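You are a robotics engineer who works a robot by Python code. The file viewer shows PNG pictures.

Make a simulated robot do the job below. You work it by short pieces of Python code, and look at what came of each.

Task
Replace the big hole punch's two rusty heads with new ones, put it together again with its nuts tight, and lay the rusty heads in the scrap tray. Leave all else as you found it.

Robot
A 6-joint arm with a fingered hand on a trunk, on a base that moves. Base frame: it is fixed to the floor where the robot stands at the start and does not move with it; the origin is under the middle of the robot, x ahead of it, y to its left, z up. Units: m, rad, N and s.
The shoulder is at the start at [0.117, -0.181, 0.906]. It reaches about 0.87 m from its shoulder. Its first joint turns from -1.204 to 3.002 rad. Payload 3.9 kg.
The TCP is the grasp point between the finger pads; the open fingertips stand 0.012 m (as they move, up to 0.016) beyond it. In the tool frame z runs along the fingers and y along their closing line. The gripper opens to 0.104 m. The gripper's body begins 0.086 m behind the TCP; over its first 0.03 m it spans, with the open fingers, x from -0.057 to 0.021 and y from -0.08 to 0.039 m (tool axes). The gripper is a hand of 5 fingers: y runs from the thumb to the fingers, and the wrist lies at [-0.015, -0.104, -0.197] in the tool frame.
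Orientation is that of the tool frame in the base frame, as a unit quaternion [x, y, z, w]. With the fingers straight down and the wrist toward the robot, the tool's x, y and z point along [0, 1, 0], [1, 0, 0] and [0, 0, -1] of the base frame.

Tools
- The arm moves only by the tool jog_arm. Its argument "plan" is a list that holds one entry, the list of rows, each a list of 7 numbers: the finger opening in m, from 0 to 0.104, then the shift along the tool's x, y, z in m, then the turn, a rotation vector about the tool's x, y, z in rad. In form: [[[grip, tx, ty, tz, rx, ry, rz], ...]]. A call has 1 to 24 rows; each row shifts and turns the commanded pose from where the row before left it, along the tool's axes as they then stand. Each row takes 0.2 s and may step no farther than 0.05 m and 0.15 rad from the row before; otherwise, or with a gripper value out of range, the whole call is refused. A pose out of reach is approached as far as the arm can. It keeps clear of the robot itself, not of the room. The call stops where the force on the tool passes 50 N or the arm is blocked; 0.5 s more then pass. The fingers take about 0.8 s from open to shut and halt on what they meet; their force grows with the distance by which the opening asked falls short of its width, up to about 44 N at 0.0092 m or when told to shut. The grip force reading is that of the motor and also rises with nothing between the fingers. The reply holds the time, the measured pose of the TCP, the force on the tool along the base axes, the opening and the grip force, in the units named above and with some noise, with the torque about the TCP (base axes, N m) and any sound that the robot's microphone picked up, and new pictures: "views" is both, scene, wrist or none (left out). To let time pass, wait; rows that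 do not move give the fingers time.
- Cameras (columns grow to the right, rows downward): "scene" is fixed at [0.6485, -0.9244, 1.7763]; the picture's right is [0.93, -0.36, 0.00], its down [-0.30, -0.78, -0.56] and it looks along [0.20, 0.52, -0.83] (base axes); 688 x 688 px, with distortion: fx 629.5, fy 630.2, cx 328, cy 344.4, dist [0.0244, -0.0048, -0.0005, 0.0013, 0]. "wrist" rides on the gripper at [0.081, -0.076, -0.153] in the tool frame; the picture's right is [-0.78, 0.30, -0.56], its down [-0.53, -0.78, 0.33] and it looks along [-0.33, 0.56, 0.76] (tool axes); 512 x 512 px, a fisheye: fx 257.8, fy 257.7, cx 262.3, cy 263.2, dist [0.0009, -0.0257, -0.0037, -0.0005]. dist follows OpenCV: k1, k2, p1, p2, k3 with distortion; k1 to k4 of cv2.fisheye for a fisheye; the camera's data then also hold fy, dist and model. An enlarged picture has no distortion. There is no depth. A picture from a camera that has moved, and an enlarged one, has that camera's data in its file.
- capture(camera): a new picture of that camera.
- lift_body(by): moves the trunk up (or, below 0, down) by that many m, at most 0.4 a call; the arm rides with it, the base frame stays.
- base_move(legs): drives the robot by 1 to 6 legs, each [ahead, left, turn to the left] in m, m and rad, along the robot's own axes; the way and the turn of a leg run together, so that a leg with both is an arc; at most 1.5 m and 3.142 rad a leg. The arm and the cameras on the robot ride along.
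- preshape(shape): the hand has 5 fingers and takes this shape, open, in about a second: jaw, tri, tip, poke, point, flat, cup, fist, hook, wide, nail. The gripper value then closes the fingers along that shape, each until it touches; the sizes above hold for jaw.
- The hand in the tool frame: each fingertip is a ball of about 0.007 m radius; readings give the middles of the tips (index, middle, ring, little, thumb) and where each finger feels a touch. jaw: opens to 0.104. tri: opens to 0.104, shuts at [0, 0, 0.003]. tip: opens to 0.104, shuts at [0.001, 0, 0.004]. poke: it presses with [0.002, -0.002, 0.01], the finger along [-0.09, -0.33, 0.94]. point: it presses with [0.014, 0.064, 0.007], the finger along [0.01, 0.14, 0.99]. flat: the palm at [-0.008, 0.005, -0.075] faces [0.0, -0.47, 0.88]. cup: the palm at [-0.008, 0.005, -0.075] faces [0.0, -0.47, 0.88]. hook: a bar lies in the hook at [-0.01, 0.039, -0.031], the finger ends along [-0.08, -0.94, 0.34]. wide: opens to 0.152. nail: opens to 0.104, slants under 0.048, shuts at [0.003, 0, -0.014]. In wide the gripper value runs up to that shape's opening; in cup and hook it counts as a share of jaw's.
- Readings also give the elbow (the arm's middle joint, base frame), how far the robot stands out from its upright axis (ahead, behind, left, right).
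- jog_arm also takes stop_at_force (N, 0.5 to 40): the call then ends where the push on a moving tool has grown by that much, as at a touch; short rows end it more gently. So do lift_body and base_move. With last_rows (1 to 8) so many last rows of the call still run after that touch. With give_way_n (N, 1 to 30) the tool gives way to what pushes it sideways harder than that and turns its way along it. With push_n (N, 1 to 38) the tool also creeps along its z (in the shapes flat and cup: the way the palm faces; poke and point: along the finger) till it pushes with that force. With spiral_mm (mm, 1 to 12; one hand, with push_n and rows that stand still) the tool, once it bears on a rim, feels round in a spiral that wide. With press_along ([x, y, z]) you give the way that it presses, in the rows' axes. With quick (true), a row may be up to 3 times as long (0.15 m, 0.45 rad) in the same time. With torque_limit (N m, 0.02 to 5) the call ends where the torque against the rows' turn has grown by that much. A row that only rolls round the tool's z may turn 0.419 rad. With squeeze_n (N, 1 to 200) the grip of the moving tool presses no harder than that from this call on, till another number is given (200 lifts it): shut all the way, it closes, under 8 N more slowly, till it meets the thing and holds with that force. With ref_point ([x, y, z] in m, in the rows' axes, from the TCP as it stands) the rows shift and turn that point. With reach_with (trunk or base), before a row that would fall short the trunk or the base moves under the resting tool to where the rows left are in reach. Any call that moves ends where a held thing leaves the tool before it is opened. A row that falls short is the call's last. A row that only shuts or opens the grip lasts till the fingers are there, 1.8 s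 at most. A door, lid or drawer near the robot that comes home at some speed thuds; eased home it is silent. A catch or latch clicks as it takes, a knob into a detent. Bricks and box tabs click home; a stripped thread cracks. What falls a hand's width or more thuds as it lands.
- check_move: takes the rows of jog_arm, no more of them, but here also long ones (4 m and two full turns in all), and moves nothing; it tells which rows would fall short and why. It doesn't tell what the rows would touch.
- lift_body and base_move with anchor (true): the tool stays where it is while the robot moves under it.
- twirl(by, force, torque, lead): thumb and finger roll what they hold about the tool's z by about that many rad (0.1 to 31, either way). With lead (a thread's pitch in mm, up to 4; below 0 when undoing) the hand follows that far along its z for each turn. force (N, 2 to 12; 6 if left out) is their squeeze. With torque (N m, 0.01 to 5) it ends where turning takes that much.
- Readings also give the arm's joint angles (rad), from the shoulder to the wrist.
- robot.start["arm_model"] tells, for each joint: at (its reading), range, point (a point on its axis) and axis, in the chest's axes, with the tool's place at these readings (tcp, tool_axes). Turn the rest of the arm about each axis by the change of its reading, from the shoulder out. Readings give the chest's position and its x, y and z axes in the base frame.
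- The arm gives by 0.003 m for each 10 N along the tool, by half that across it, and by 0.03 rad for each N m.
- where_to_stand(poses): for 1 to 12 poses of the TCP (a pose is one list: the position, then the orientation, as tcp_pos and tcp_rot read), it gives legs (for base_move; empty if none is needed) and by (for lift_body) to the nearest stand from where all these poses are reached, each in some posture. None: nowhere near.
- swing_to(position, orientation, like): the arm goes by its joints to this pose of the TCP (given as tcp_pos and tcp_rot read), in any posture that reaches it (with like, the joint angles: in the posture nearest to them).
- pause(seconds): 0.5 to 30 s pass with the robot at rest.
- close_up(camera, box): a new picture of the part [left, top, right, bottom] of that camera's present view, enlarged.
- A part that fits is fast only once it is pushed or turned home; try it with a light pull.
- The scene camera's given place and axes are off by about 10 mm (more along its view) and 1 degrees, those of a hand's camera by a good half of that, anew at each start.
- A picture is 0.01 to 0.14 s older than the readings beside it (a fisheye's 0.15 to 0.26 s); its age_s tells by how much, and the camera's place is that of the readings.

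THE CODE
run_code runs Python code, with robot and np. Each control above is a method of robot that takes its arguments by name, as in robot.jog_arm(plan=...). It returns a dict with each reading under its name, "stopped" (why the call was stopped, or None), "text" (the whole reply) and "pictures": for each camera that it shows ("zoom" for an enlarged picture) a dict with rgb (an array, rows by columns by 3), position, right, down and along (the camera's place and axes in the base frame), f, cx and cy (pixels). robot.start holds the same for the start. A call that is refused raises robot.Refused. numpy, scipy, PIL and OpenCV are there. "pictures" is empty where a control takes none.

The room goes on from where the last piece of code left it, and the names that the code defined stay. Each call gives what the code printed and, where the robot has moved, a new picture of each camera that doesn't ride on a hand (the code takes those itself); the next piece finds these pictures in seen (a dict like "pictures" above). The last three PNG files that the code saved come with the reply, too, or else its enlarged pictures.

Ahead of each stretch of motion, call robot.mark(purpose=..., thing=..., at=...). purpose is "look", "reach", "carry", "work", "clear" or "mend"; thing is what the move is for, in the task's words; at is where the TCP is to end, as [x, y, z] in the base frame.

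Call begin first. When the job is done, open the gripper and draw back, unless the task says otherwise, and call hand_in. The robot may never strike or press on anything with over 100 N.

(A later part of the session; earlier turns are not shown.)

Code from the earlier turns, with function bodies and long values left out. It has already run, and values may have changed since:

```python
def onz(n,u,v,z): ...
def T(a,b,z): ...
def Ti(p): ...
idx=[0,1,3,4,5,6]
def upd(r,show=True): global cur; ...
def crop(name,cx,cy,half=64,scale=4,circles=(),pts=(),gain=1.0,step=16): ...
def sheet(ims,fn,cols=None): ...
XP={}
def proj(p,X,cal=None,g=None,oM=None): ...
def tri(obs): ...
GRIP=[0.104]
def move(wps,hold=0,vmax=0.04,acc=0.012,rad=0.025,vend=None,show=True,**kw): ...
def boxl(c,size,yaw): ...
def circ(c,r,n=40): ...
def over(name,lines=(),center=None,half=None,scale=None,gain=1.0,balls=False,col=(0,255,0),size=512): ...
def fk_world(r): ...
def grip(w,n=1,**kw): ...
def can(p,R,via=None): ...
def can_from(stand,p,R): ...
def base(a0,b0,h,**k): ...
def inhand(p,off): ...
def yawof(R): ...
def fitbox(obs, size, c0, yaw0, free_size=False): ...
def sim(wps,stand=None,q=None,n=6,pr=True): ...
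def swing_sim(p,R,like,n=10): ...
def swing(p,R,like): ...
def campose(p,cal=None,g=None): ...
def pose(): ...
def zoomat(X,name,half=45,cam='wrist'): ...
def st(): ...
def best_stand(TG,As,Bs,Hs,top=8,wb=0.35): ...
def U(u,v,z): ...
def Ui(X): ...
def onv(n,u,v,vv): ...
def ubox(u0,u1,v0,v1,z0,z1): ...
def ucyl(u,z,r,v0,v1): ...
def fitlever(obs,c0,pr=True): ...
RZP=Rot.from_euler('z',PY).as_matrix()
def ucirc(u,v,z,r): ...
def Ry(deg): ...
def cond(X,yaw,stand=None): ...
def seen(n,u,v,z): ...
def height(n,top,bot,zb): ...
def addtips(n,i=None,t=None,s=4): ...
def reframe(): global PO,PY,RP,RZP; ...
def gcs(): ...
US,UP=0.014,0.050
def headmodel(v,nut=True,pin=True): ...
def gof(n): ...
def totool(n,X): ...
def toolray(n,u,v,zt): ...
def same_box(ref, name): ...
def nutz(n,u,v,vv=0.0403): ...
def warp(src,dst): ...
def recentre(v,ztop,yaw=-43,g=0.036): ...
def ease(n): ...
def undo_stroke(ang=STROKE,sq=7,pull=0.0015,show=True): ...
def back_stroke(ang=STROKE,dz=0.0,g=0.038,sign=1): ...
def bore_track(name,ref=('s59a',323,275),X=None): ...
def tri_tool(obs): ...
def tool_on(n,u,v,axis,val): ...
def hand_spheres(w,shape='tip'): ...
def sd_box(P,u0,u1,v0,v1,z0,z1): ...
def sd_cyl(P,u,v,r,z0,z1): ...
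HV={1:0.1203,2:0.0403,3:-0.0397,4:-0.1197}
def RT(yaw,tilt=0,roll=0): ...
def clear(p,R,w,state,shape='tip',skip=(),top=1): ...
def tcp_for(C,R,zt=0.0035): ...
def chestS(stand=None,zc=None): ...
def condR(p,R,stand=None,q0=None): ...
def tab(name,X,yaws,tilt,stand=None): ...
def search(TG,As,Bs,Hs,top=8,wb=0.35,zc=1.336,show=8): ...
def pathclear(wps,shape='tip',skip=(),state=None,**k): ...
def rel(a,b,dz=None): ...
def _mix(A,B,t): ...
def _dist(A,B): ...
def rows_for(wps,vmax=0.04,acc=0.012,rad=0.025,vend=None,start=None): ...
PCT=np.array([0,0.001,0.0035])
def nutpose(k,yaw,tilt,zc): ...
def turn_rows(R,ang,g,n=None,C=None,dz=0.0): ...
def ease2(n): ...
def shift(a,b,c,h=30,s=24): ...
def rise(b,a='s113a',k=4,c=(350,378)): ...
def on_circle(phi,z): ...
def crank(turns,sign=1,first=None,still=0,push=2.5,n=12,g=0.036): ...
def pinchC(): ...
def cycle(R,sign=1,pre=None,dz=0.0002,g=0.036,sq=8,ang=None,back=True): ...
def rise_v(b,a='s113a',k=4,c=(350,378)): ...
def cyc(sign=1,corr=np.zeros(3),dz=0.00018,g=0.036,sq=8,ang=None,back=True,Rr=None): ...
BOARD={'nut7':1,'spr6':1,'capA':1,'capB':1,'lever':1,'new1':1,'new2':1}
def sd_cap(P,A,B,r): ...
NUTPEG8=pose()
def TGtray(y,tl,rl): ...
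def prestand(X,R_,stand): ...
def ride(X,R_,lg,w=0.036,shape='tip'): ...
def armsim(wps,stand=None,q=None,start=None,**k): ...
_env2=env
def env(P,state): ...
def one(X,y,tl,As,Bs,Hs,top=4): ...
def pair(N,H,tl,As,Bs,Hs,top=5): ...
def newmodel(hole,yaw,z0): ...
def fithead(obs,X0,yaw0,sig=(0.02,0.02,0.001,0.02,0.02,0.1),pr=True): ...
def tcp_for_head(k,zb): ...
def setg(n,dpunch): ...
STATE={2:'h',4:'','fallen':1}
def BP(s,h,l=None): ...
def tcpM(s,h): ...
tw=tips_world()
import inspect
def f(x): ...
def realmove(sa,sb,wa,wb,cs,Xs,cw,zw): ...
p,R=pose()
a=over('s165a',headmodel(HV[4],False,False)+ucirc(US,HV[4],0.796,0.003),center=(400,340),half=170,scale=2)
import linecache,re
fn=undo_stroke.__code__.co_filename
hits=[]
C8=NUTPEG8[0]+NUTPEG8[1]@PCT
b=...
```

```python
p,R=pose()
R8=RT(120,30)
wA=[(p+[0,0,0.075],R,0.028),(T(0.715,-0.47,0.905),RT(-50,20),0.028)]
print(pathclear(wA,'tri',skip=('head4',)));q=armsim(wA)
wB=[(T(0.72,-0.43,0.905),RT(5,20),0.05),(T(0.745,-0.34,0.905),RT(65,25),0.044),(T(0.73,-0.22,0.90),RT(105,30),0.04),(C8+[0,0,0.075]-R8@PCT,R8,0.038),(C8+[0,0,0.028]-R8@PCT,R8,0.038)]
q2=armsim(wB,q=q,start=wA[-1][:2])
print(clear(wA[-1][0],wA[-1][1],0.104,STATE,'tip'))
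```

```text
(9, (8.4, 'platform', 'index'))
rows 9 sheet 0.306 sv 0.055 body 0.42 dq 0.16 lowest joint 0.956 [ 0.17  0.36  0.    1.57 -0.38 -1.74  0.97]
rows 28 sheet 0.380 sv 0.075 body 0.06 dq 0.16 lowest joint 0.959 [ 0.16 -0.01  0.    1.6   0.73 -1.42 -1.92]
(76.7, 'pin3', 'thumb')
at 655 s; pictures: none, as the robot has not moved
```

```python
robot.mark(purpose='clear',thing='new head',at=[float(x) for x in wA[-1][0]])
r=grip(0.028)
p,R=pose()
wA=[(p+[0,0,0.075],R,0.028),(T(0.715,-0.47,0.905),RT(-50,20),0.028)]
r=move(wA,vmax=0.035,acc=0.008)
zoomat(U(US,HV[4],0.80),'s166a',half=36,cam='scene'); zoomat(U(0.03,HV[4],0.79),'w166a',half=50)
a=over('s166a',headmodel(HV[4],False,False)+ucirc(US,HV[4],0.796,0.003),center=(400,340),half=170,scale=2);b=crop('w166a',256,256,170,2,gain=1.8)
sheet([a,b],'o.png')
```

```text
t 656.5 stopped None | tcp [ 0.8576 -0.234   0.7952] tab [ 0.7264 -0.5124  0.7952] yaw -87.5 z [-0.303 -0.132 -0.944] | F [0.5, 0.2, -0.9] T [0.01, 0.02, 0.0] | grip 0.0284 0.1 | q [0.49, 0.344, 0.0, 0.726, -0.328, -1.609, 1.587]
   > mean force: [-0.26, 0.05, 0.05]
   > joints allow a turn about the tool's z of: [0.175, -2.443]
t 659.1 stopped None | tcp [ 0.8317 -0.1982  0.9063] tab [ 0.7143 -0.4699  0.9063] yaw -50.2 z [-0.171 -0.296 -0.94 ] | F [0.2, 0.7, 0.3] T [0.01, 0.0, -0.04] | grip 0.0284 0.1 | q [0.161, 0.358, 0.0, 1.583, -0.379, -1.751, 0.974]
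   > joints allow a turn about the tool's z of: [0.698, -2.618]
at 659 s; pictures: scene, s166a.png, w166a.png, o.png
```

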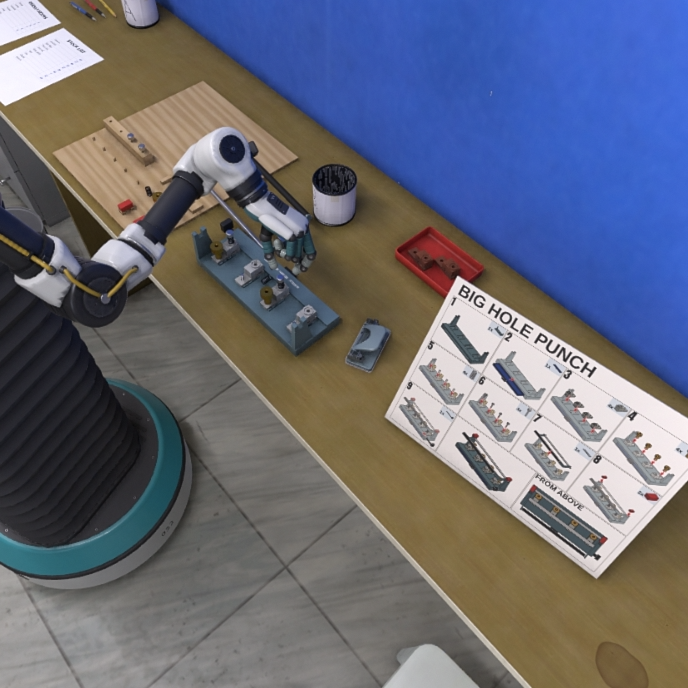

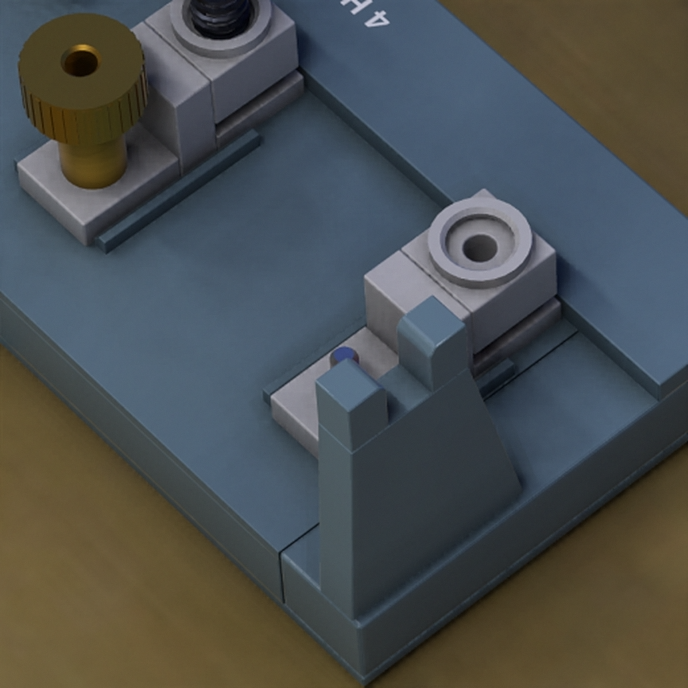

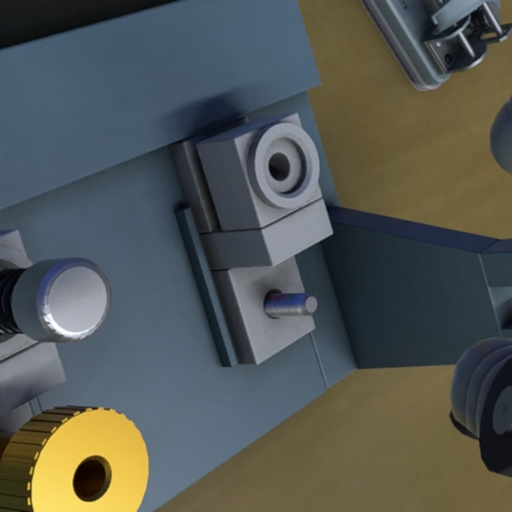

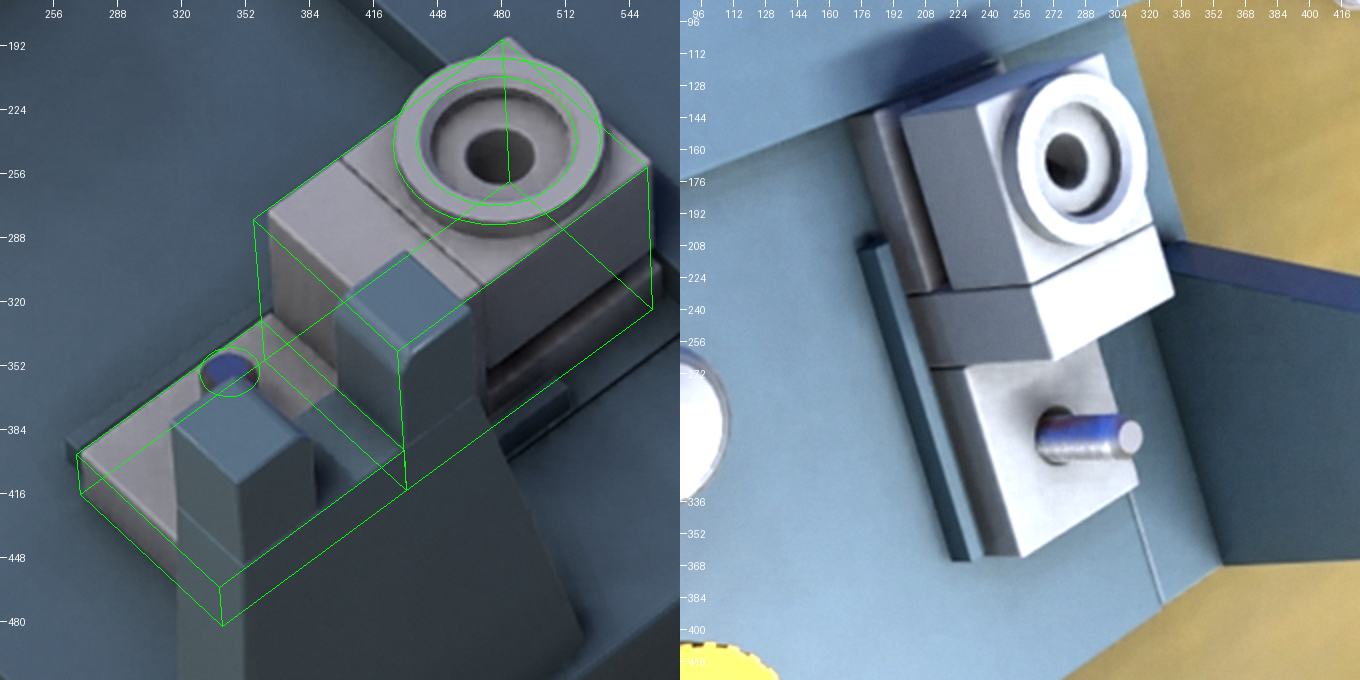

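```python
robot.mark(purpose='reach',thing='nut of the fourth head',at=[float(x) for x in C8-R8@PCT])
r=upd(robot.preshape(shape='tip'));GRIP[0]=0.104
wB=[(T(0.725,-0.42,0.905),RT(5,20),0.06),(T(0.745,-0.34,0.905),RT(65,25),0.044),(T(0.73,-0.22,0.90),RT(105,30),0.038),(C8+[0,0,0.075]-R8@PCT,R8,0.038),(C8+[0,0,0.026]-R8@PCT,R8,0.038)]
print(pathclear(wB,'tip'))
r=move(wB,hold=2,vmax=0.044,squeeze_n=8)
zoomat(C8,'s167a',half=36,cam='scene'); zoomat(C8+[0,0,0.012],'w167a',half=60)
Xp=XP['peg8'].copy()
L=circ(np.r_[Xp[:2],0.7925],0.013)+circ(np.r_[Xp[:2],0.7925],0.004)
a=over('s167a',L,balls=True,center=(344,344),half=256,scale=1);b=over('w167a',L,balls=True,gain=1.3)
sheet([a,b],'o.png');st()
```

```text
t 660.0 stopped None | tcp [ 0.8316 -0.1984  0.9061] tab [ 0.7141 -0.4701  0.9061] yaw -50.4 z [-0.171 -0.295 -0.94 ] | F [-0.4, 0.3, 0.5] T [0.02, 0.03, -0.02] | grip 0.0908 0.0 | q [0.162, 0.358, 0.0, 1.583, -0.379, -1.751, 0.976]
(28, (15.8, 'nutpeg8', 'thumb'))
t 666.1 stopped None | tcp [0.6715 0.1393 0.8499] tab [ 0.6788 -0.098   0.8499] yaw 120.3 z [ 0.318  0.382 -0.868] | F [-0.1, -0.2, 0.0] T [0.0, -0.01, 0.03] | grip 0.0388 0.2 | q [0.152, -0.002, 0.0, 1.71, 0.724, -1.499, -1.85]
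   > joints allow a turn about the tool's z of: [0.524, -0.698]
t 667.9 stopped None | tcp [0.672  0.1413 0.814 ] tab [ 0.6799 -0.0963  0.814 ] yaw 120.3 z [ 0.318  0.384 -0.867] | F [-0.1, -0.8, 0.1] T [0.03, 0.01, 0.02] | grip 0.0388 0.1 | q [0.155, -0.003, 0.0, 1.593, 0.731, -1.414, -1.925]
   > mean force: [0.24, -0.04, -0.37]
   > joints allow a turn about the tool's z of: [0.524, -0.698]
pose [ 0.6802 -0.0952  0.8148] yaw 120.21 z [ 0.43    0.2501 -0.8675] d [-3.2  0.2 -1.6] tips [[0.0, 0.0257, 0.0036], [0.0006, -0.0265, 0.0031]]
at 668 s; pictures: scene, s167a.png, w167a.png, o.png
```

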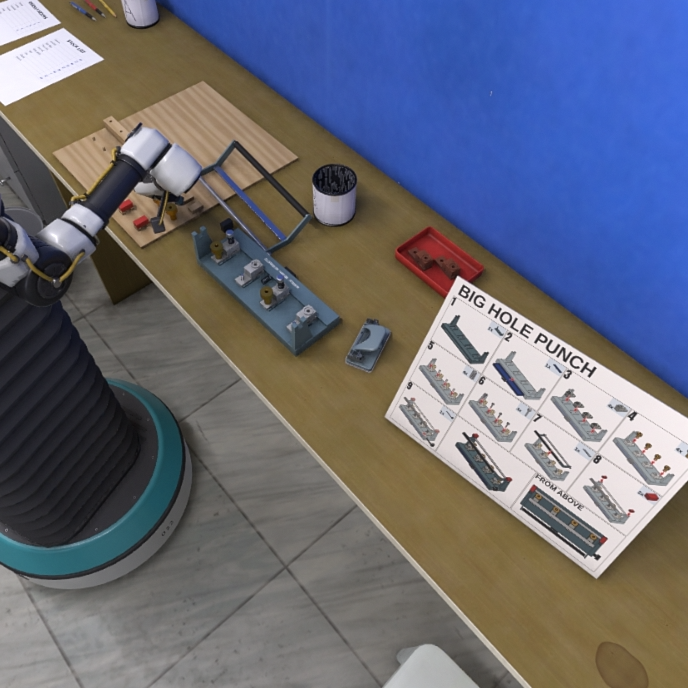

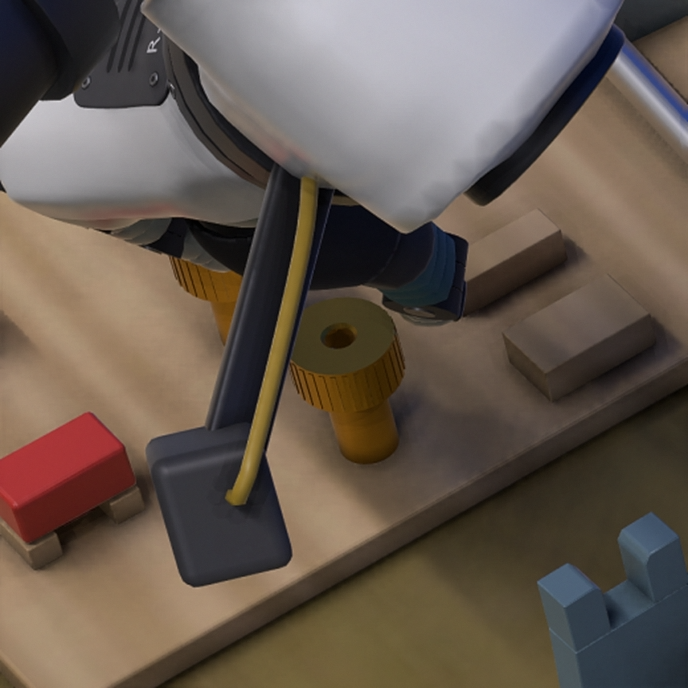

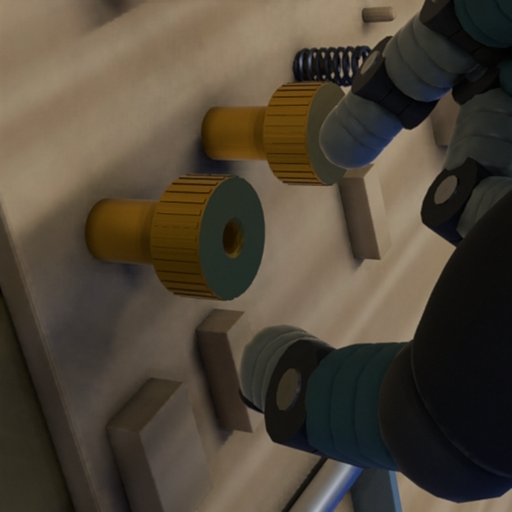

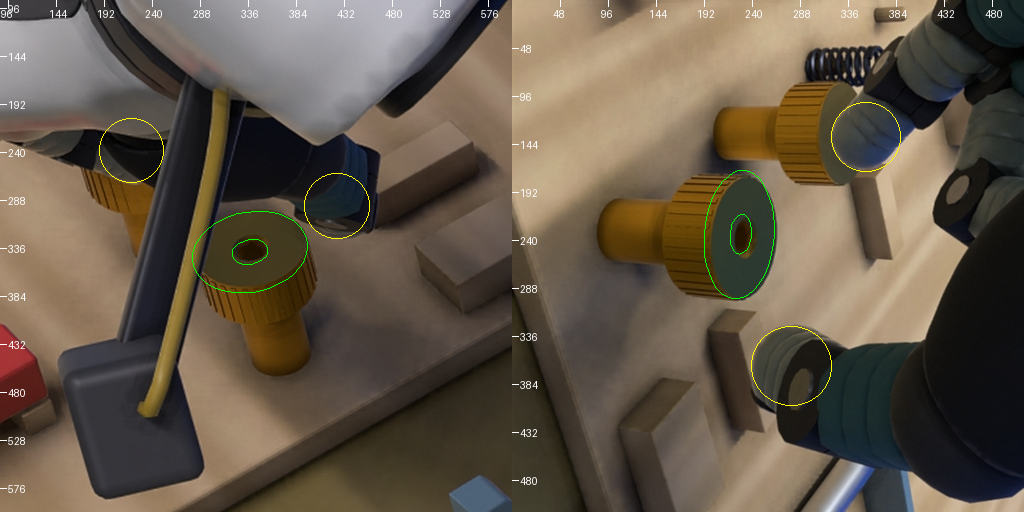

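```python
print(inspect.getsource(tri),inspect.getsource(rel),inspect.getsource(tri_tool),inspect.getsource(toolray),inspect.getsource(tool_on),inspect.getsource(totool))
Xw=onz('w167a',233,237,0.7925);Xs=onz('s167a',339,336,0.7925);print(Ti(Xw).round(4),Ti(Xs).round(4),Ti(XP['peg8']).round(4),Ti(C8).round(4))
p,R=pose();print('pinch now',Ti(p+R@PCT).round(4))
```

```text
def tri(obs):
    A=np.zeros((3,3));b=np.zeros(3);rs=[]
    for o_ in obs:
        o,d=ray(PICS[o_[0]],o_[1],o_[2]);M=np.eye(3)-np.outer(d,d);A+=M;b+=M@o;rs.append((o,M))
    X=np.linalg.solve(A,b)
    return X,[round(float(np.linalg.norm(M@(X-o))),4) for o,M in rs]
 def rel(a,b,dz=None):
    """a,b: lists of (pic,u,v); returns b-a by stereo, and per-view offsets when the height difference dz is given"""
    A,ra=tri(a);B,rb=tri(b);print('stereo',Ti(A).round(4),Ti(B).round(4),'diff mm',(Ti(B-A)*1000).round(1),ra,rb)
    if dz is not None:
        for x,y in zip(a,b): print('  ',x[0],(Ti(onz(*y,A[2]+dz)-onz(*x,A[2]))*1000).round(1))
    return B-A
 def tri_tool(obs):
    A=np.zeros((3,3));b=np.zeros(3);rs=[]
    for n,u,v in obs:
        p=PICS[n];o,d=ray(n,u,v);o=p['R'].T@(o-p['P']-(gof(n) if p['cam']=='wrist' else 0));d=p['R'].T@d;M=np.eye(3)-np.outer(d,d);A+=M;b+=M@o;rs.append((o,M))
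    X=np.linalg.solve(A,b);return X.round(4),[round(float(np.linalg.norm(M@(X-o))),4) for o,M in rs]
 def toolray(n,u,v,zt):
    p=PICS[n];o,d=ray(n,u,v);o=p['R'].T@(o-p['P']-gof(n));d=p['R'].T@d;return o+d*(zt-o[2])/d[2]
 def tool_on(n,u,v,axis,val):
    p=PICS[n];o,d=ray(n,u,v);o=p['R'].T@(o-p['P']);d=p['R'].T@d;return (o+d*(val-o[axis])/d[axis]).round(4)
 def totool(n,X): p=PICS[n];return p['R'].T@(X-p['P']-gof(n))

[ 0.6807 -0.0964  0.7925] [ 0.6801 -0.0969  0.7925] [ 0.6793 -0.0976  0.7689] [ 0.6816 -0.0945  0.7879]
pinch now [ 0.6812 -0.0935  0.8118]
at 668 s; pictures: none, as the robot has not moved
```

```python
Cn=np.r_[(0.7*Xw+0.3*Xs)[:2],0.7872]
r=move([(Cn+[0,0,0.012]-R8@PCT,R8,0.038),(Cn-R8@PCT,R8,0.038)],hold=2,vmax=0.008,acc=0.004,stop_at_force=4)
zoomat(C8,'s168a',half=36,cam='scene'); zoomat(C8+[0,0,0.0],'w168a',half=60)
p,R=pose();print('pinch now',Ti(p+R@PCT).round(4))
L=circ(p+R@PCT+[0,0,0.0055],0.013)+circ(p+R@PCT+[0,0,0.0055],0.004)
a=over('s168a',L,balls=True,center=(344,344),half=256,scale=1);b=over('w168a',L,balls=True,gain=1.3)
sheet([a,b],'o.png');st()
```

```text
t 669.6 stopped None | tcp [0.6727 0.1393 0.7909] tab [ 0.6799 -0.0985  0.7909] yaw 120.3 z [ 0.318  0.384 -0.867] | F [-0.3, -0.8, -0.2] T [0.02, 0.01, 0.0] | grip 0.0388 0.2 | q [0.155, 0.003, 0.0, 1.517, 0.749, -1.358, -1.977]
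   > mean force: [0.41, 0.17, 0.1]
   > joints allow a turn about the tool's z of: [0.524, -0.873]
pinch now [ 0.6812 -0.0959  0.7876]
pose [ 0.6802 -0.0976  0.7907] yaw 120.16 z [ 0.4304  0.2504 -0.8672] d [-0.6  0.  -2.2] tips [[0.0, 0.0257, 0.0036], [0.0006, -0.0265, 0.0031]]
at 670 s; pictures: scene, s168a.png, w168a.png, o.png
```

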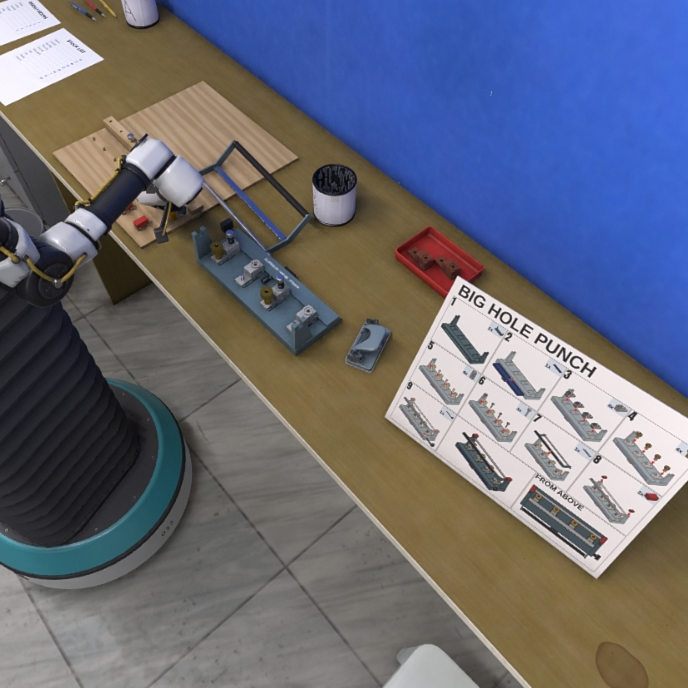

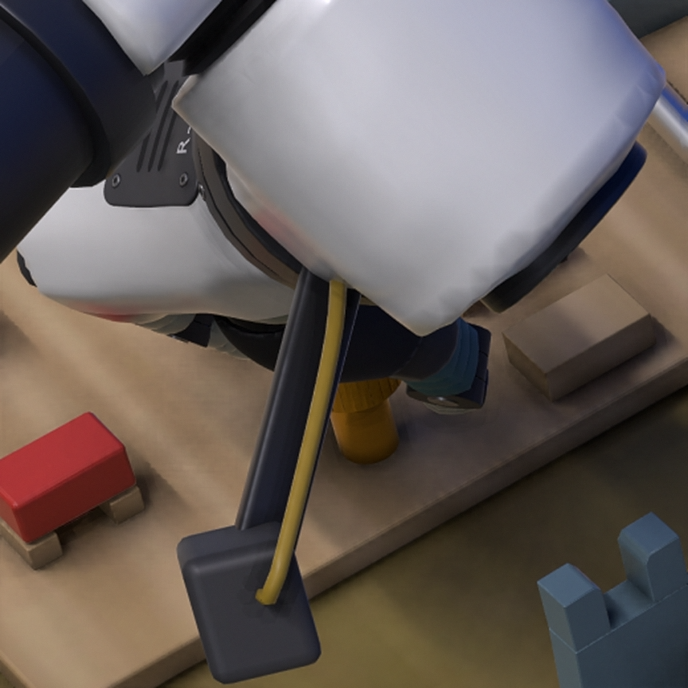

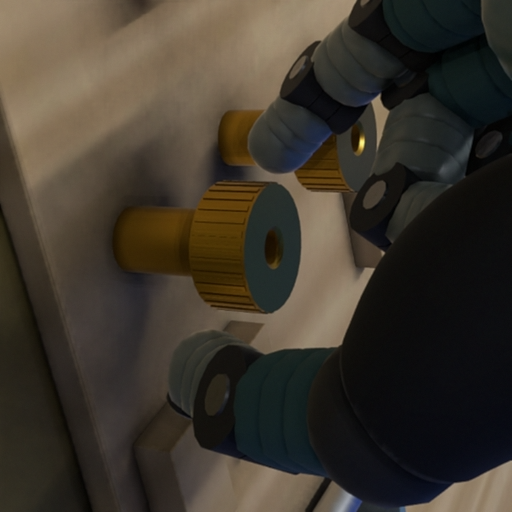

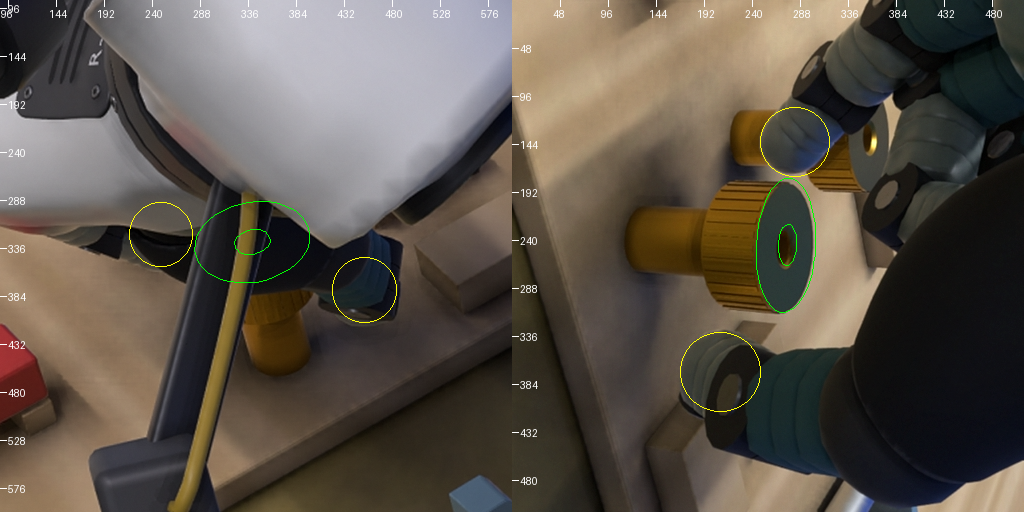

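```python
r=grip(0.0,squeeze_n=8)
zoomat(C8,'w169a',half=60)
p,R=pose()
pS,RS=nutpose(4,35,30,0.8330)
robot.mark(purpose='carry',thing='nut of the fourth head',at=[float(x) for x in nutpose(4,35,30,0.814)[0]])
wC=[(p+[0,0,0.07],R,0.0),(T(0.725,-0.21,0.895),RT(105,30),0.0),(T(0.735,-0.36,0.895),RT(65,30),0.0),(pS+[0,0,0.055],RS,0.0),(pS+[0,0,0.002],RS,0.0)]
print(pathclear([(a,b,0.026) for a,b,c in wC],'tip',skip=('nutpeg8','peg8')));armsim(wC)
if r['opening']>0.015 if 'opening' in r else True: print('ok',{k:r[k] for k in r if 'open' in k or 'grip' in k})
```

```text
t 671.4 stopped None | tcp [0.6724 0.1392 0.7904] tab [ 0.6796 -0.0984  0.7904] yaw 120.3 z [ 0.318  0.384 -0.867] | F [-0.2, 0.9, -1.3] T [0.01, 0.05, 0.01] | grip 0.0196 7.9 | q [0.155, 0.003, 0.0, 1.515, 0.75, -1.358, -1.979]
   > mean force: [-0.27, 0.08, 0.15]
   > touch: [[0.0013, 0.0114, 0.0046], -, -, -, [-0.0004, -0.0117, 0.004]]
   > joints allow a turn about the tool's z of: [0.524, -0.873]
(18, (9.7, 'upR', 'thumb'))
rows 18 sheet 0.322 sv 0.032 body 0.07 dq 0.39 lowest joint 0.942 [-0.53  0.81  0.    1.74  0.05 -0.51  0.19]
ok {'grip_width': 0.0196, 'grip_force': 7.9}
at 671 s; pictures: scene, w169a.png
```

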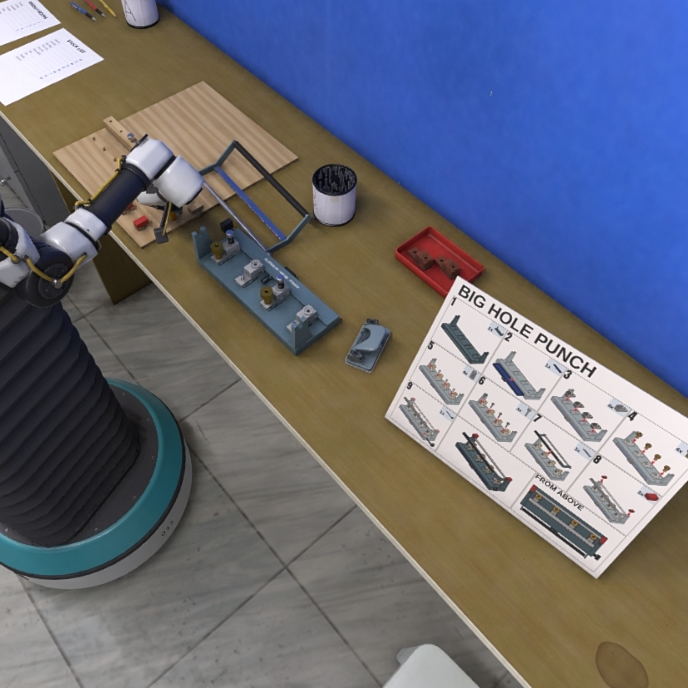

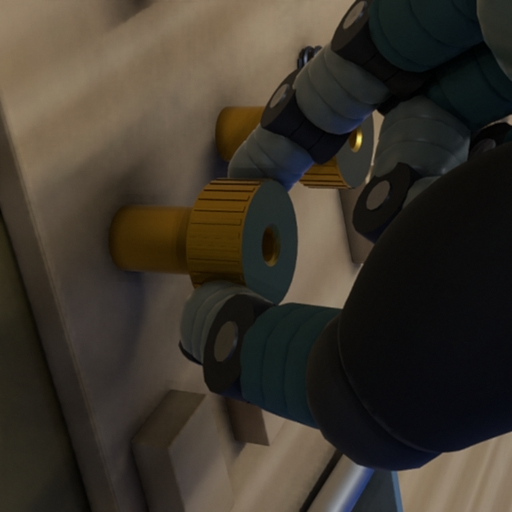

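```python
pS,RS=nutpose(4,30,30,0.8320);pH,RH=nutpose(4,15,30,0.885)
wC=[(p+[0,0,0.07],R,0.0),(T(0.73,-0.21,0.895),RT(100,30),0.0),(T(0.745,-0.33,0.895),RT(58,27),0.0),(T(0.725,-0.44,0.895),RT(18,28),0.0),(pH,RH,0.0),(pS+[0,0,0.002],RS,0.0)]
print(pathclear([(a,b,0.026) for a,b,c in wC],'tip',skip=('nutpeg8','peg8')));armsim(wC)
r=move(wC,hold=2,vmax=0.04,acc=0.007)
BOARD['nut8']=0
zoomat(U(US,HV[4],0.81),'s170a',half=36,cam='scene'); zoomat(U(US,HV[4],0.81),'w170a',half=60)
p,R=pose();print(pinchC())
Cc=p+R@PCT
L=circ(Cc+[0,0,0.0055],0.013)+circ(Cc+[0,0,0.0055],0.004)+circ(Cc+[0,0,-0.029],0.0068)+ucirc(US,HV[4],0.796,0.003)+ucirc(US,HV[4],0.781,0.003)+ucirc(UP,HV[4],0.8014,0.0104)
a=over('s170a',L,center=(344,344),half=170,scale=2);b=over('w170a',L,gain=1.3)
sheet([a,b],'o.png');st()
```

```text
(22, (10.2, 'upR', 'thumb'))
rows 22 sheet 0.328 sv 0.058 body 0.07 dq 0.17 lowest joint 0.942 [-0.5   0.76  0.    1.74 -0.01 -0.59  0.25]
t 676.6 stopped None | tcp [ 0.8225 -0.2497  0.8371] tab [ 0.688  -0.5152  0.8371] yaw 29.9 z [ 0.389 -0.324 -0.862] | F [0.1, 0.9, -1.6] T [0.0, -0.03, 0.0] | grip 0.0193 8.1 | q [-0.511, 0.761, 0.0, 1.754, -0.044, -0.593, 0.279]
   > touch: [[0.0013, 0.0118, 0.0044], -, -, -, [-0.0011, -0.0119, 0.0032]]
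   > joints allow a turn about the tool's z of: [3.142, -2.793]
t 677.7 stopped None | tcp [ 0.8223 -0.2476  0.838 ] tab [ 0.6886 -0.5132  0.838 ] yaw 29.9 z [ 0.389 -0.324 -0.862] | F [-0.1, 0.0, -0.7] T [0.05, -0.02, -0.01] | grip 0.0193 8.1 | q [-0.504, 0.757, 0.0, 1.751, -0.038, -0.597, 0.271]
   > mean force: [-0.06, 0.16, -0.66]
   > touch: [[0.0006, 0.0116, 0.0041], -, -, -, [-0.0011, -0.0123, 0.0026]]
   > joints allow a turn about the tool's z of: [3.142, -2.793]
[-0.0003 -0.0007  0.835 ]
pose [ 0.689  -0.5132  0.838 ] yaw 29.74 z [ 0.2536 -0.436  -0.8634] d [-0.4  0.4 -0.8] tips [[0.0, 0.0155, 0.0041], [-0.0002, -0.0175, 0.0029]]
at 678 s; pictures: scene, s170a.png, w170a.png, o.png
```

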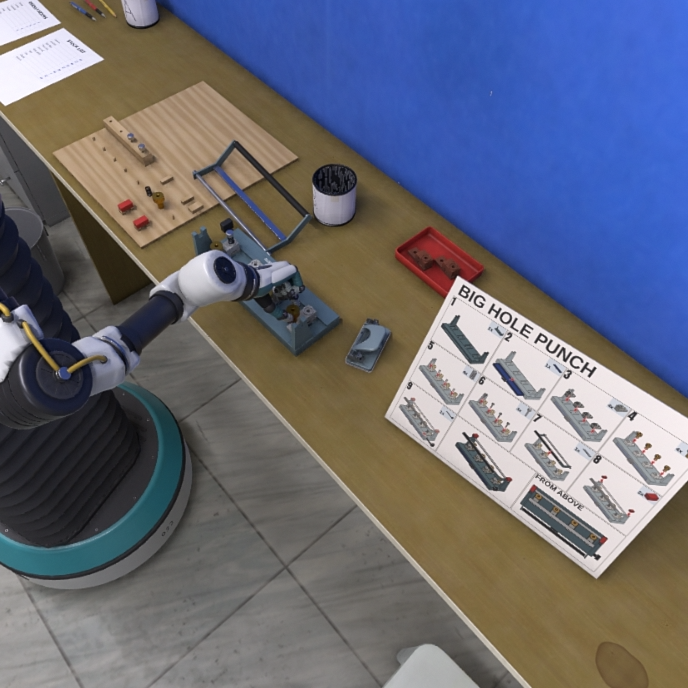

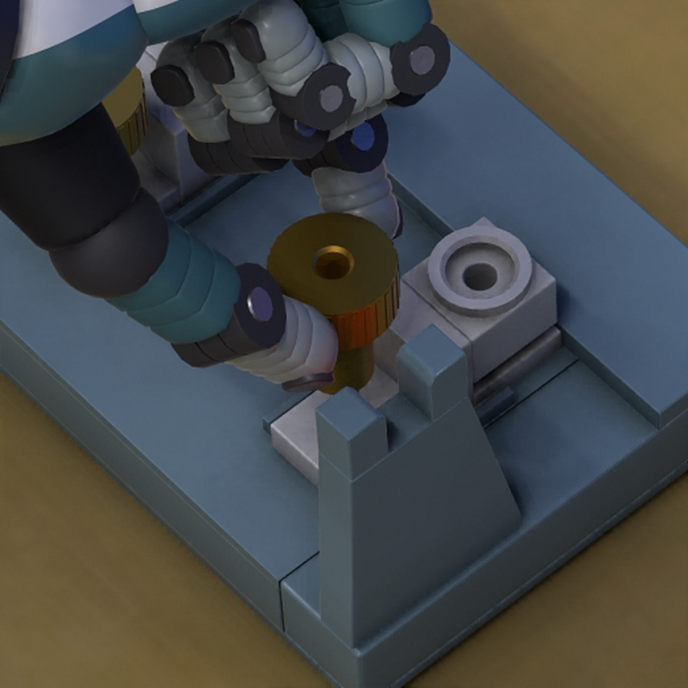

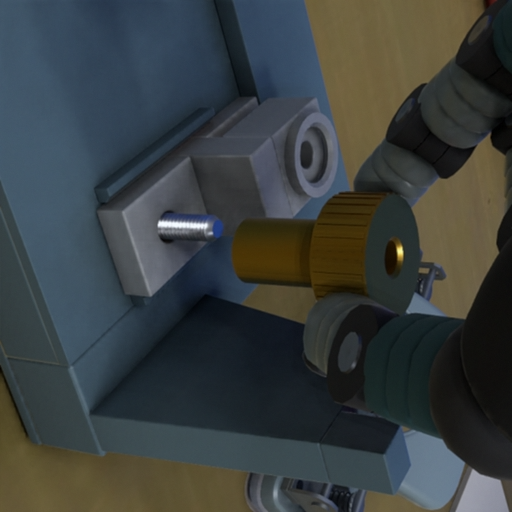

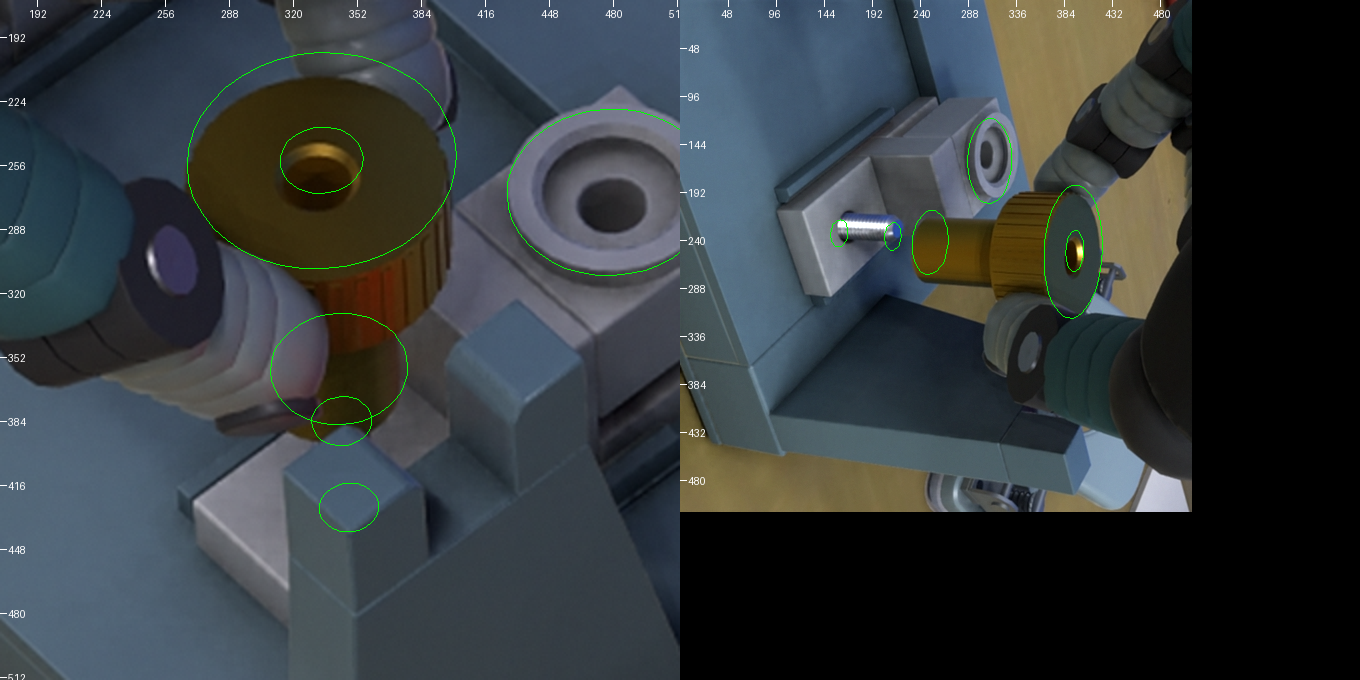

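```python
from scipy.optimize import least_squares
def fitg(n,obs):
    """shift the wrist camera so that known fixed points match"""
    def f(x):
        setg(n,x);return np.r_[np.concatenate([proj(n,X)[0]-[u,v] for X,u,v in obs]),x/0.003*1.0]
    s=least_squares(f,np.zeros(3),x_scale=1e-3);setg(n,s.x);print('cam shift mm',(s.x*1000).round(1),'res',s.fun[:-3].round(1));return s.x
ST4=U(0.0141,-0.1194,0.796);RG4=Ui(onz('s166a',479.5,239.5,0.8014));print('ring4',RG4.round(4),Ui(onz('s166a',343.5,354.5,0.796)).round(4))
fitg('w170a',[(ST4,217,228.5),(U(*RG4),316,155)])
Xt,rs=tri([('s170a',332,262),('w170a',395,256)]);print('top',Ui(Xt).round(4),rs)
Xb,rs=tri([('s170a',342,366),('w170a',250,251.5)]);print('bot',Ui(Xb).round(4),rs,np.linalg.norm(Xt-Xb))
a=crop('w170a',280,240,130,3,gain=1.6);b=crop('s170a',340,330,96,4,gain=1.8)
sheet([a,b],'o.png')
```

```text
ring4 [ 0.0503 -0.1195  0.8014] [ 0.014  -0.1194  0.796 ]
cam shift mm [-0.7 -1.  -1.2] res [ 0.7  0.7 -0.8 -0.7]
top [ 0.0119 -0.1217  0.84  ] [0.0003, 0.0003]
bot [ 0.0116 -0.1223  0.8059] [0.0007, 0.0007] 0.03411764771077538
at 678 s; pictures: o.png
```

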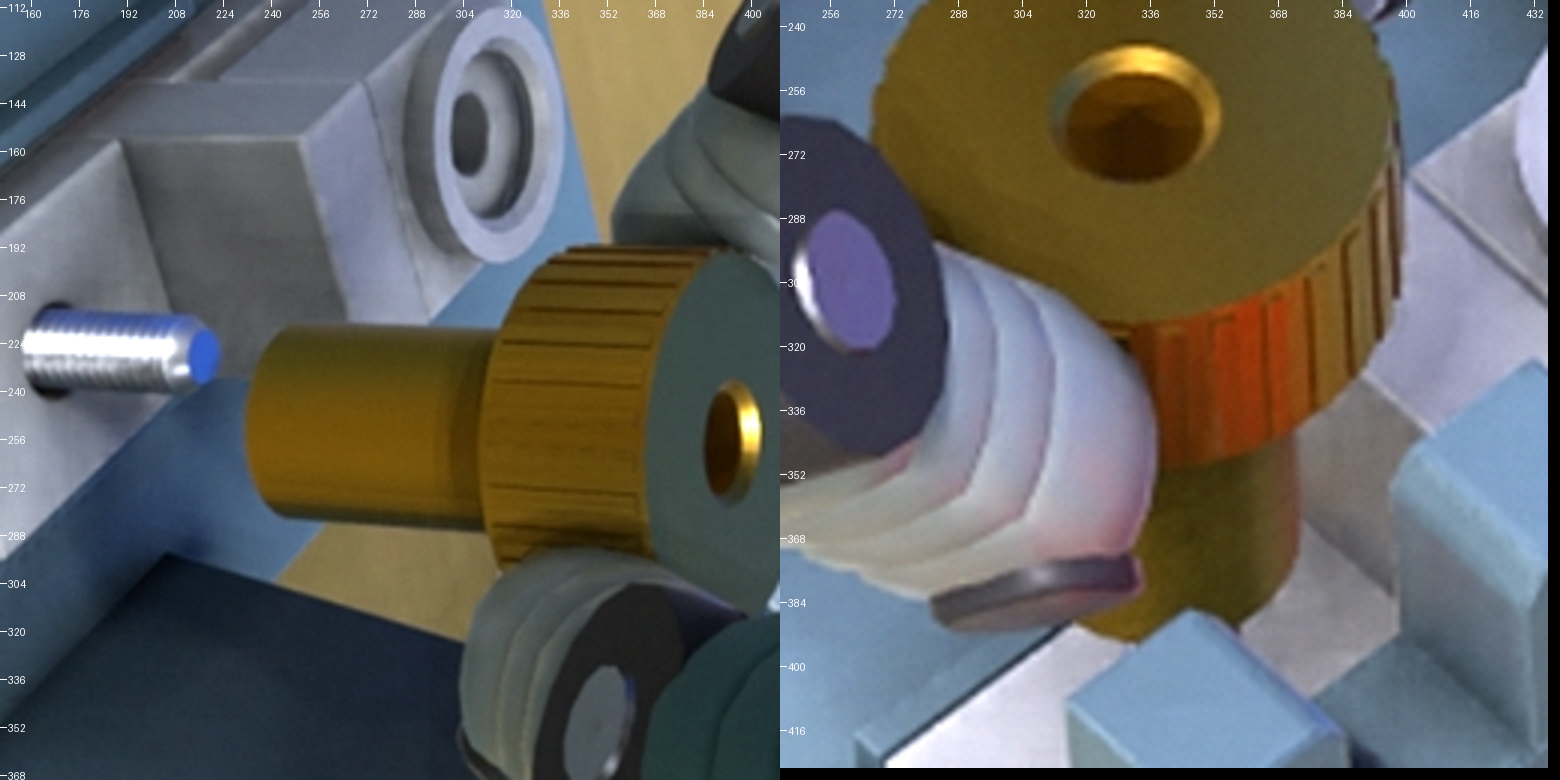

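```python
p,R=pose()
r=move([(p+RZP@np.array([0.0027,0.0024,-0.0075]),R,0.0)],hold=2,vmax=0.004,acc=0.003,stop_at_force=3.5)
zoomat(U(US,HV[4],0.81),'s171a',half=36,cam='scene'); zoomat(U(US,HV[4],0.81),'w171a',half=60)
print(pinchC())
a=crop('w171a',280,240,130,3,gain=1.6);b=crop('s171a',340,330,96,4,gain=1.8)
sheet([a,b],'o.png')
```

```text
t 678.8 stopped None | tcp [ 0.8232 -0.2464  0.8297] tab [ 0.6898 -0.5124  0.8297] yaw 29.8 z [ 0.389 -0.324 -0.863] | F [0.7, -0.3, -2.1] T [0.0, 0.03, -0.01] | grip 0.0193 8.7 | q [-0.476, 0.723, 0.0, 1.726, -0.033, -0.592, 0.227]
   > mean force: [0.48, -0.02, -0.46]
   > touch: [[0.0014, 0.0119, 0.0047], -, -, -, [-0.0004, -0.0124, 0.0032]]
   > joints allow a turn about the tool's z of: [3.142, -2.793]
[0.0008 0.0005 0.827 ]
at 679 s; pictures: scene, s171a.png, w171a.png, o.png
```

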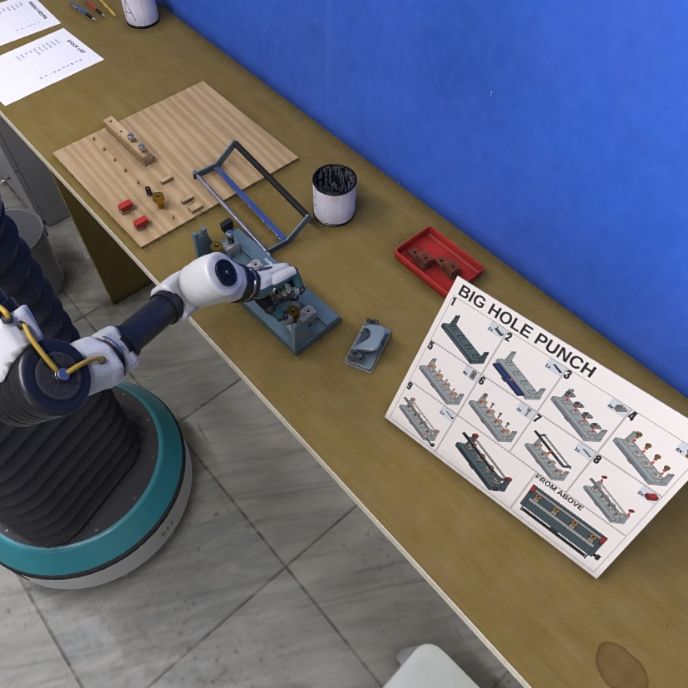

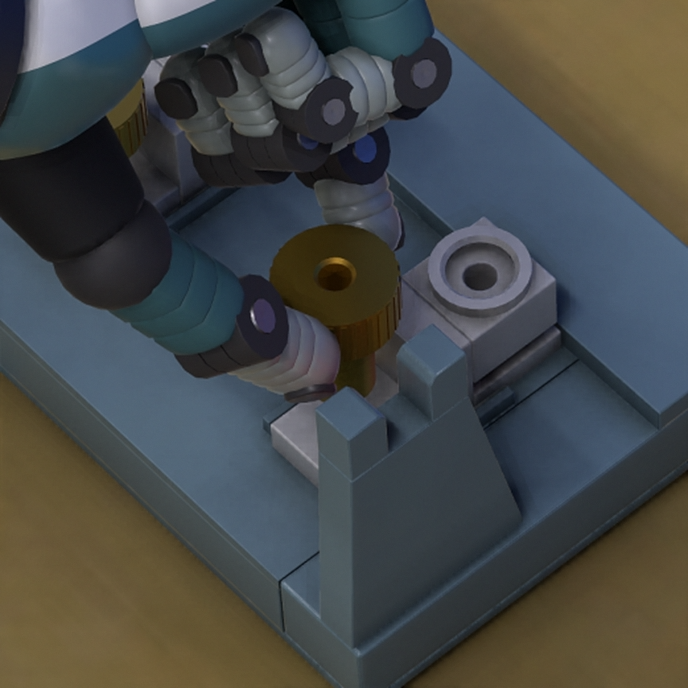

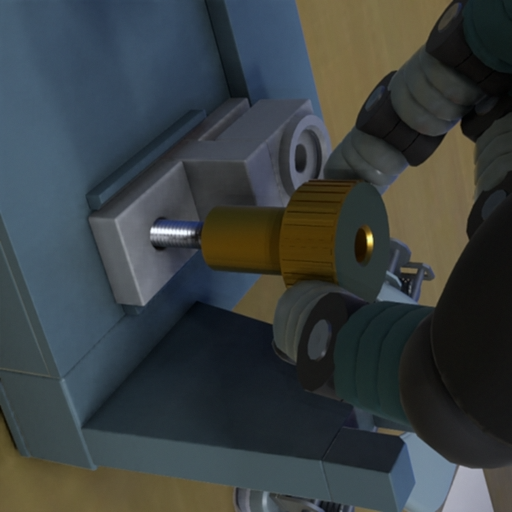

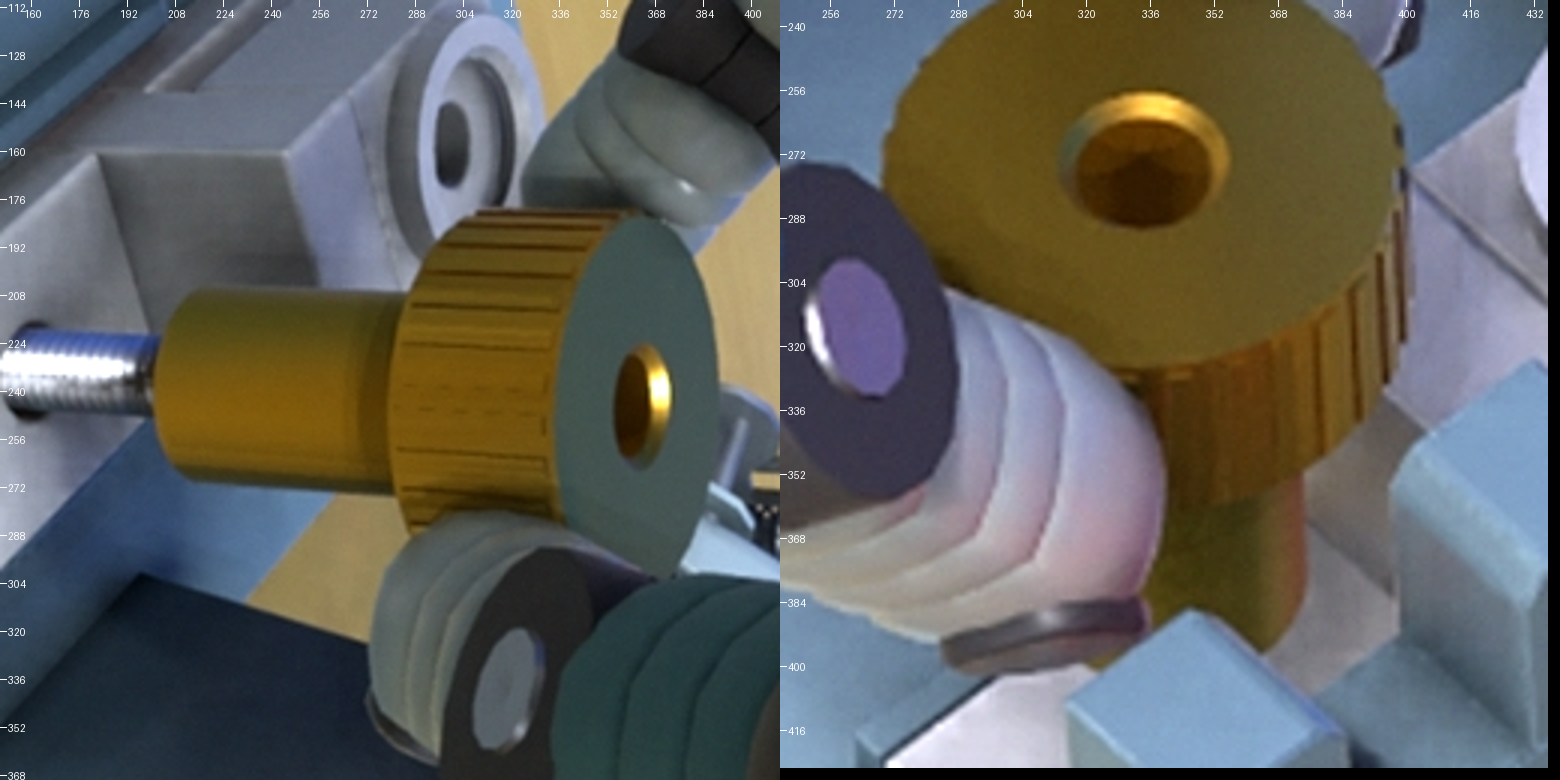

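```python
fitg('w171a',[(U(0.0141,-0.1194,0.781),159.5,233.2),(U(*RG4),309.5,158)])
Xt,rs=tri([('s171a',334.3,273.7),('w171a',363.7,244.5)]);print('top',Ui(Xt).round(4),rs)
Xb,rs=tri([('s171a',341.2,378),('w171a',218.7,238)]);print('bot',Ui(Xb).round(4),rs,np.linalg.norm(Xt-Xb))
print(proj('w171a',ST4))
```

```text
cam shift mm [-1.   1.9  0.3] res [-0.6 -0.6  0.6  0.6]
top [ 0.0143 -0.1191  0.8321] [0.0, 0.0]
bot [ 0.0136 -0.1193  0.7977] [0.0002, 0.0002] 0.03443695464800707
[[214.2056 236.2589]]
at 679 s; pictures: none, as the robot has not moved
```

```python
p,R=pose()
r=move([(p+RZP@np.array([0.0001,0.0,-0.0135]),R,0.0)],hold=2,vmax=0.003,acc=0.003,stop_at_force=3.5)
zoomat(U(US,HV[4],0.825),'s172a',half=30,cam='scene'); zoomat(U(US,HV[4],0.81),'w172a',half=60)
print(pinchC(),rise_v('s172a'))
a=crop('w172a',260,240,130,3,gain=1.6);b=crop('s172a',350,380,128,3,gain=1.8)
sheet([a,b],'o.png')
```

```text
t 680.4 stopped None | tcp [ 0.8242 -0.2464  0.8173] tab [ 0.6908 -0.5127  0.8173] yaw 29.8 z [ 0.389 -0.324 -0.863] | F [-0.3, -0.3, 0.5] T [-0.01, -0.01, 0.0] | grip 0.0192 8.0 | q [-0.45, 0.681, 0.0, 1.682, -0.038, -0.567, 0.188]
   > mean force: [-0.57, -0.75, 0.7]
   > touch: [[0.0009, 0.0127, 0.0035], -, -, -, [-0.0006, -0.0116, 0.0031]]
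   > joints allow a turn about the tool's z of: [3.142, -2.793]
[0.0016 0.0005 0.8142] (np.float64(3.9462236060831968), np.float64(0.016551517201374103), 0.907910168170929)
at 680 s; pictures: scene, s172a.png, w172a.png, o.png
```

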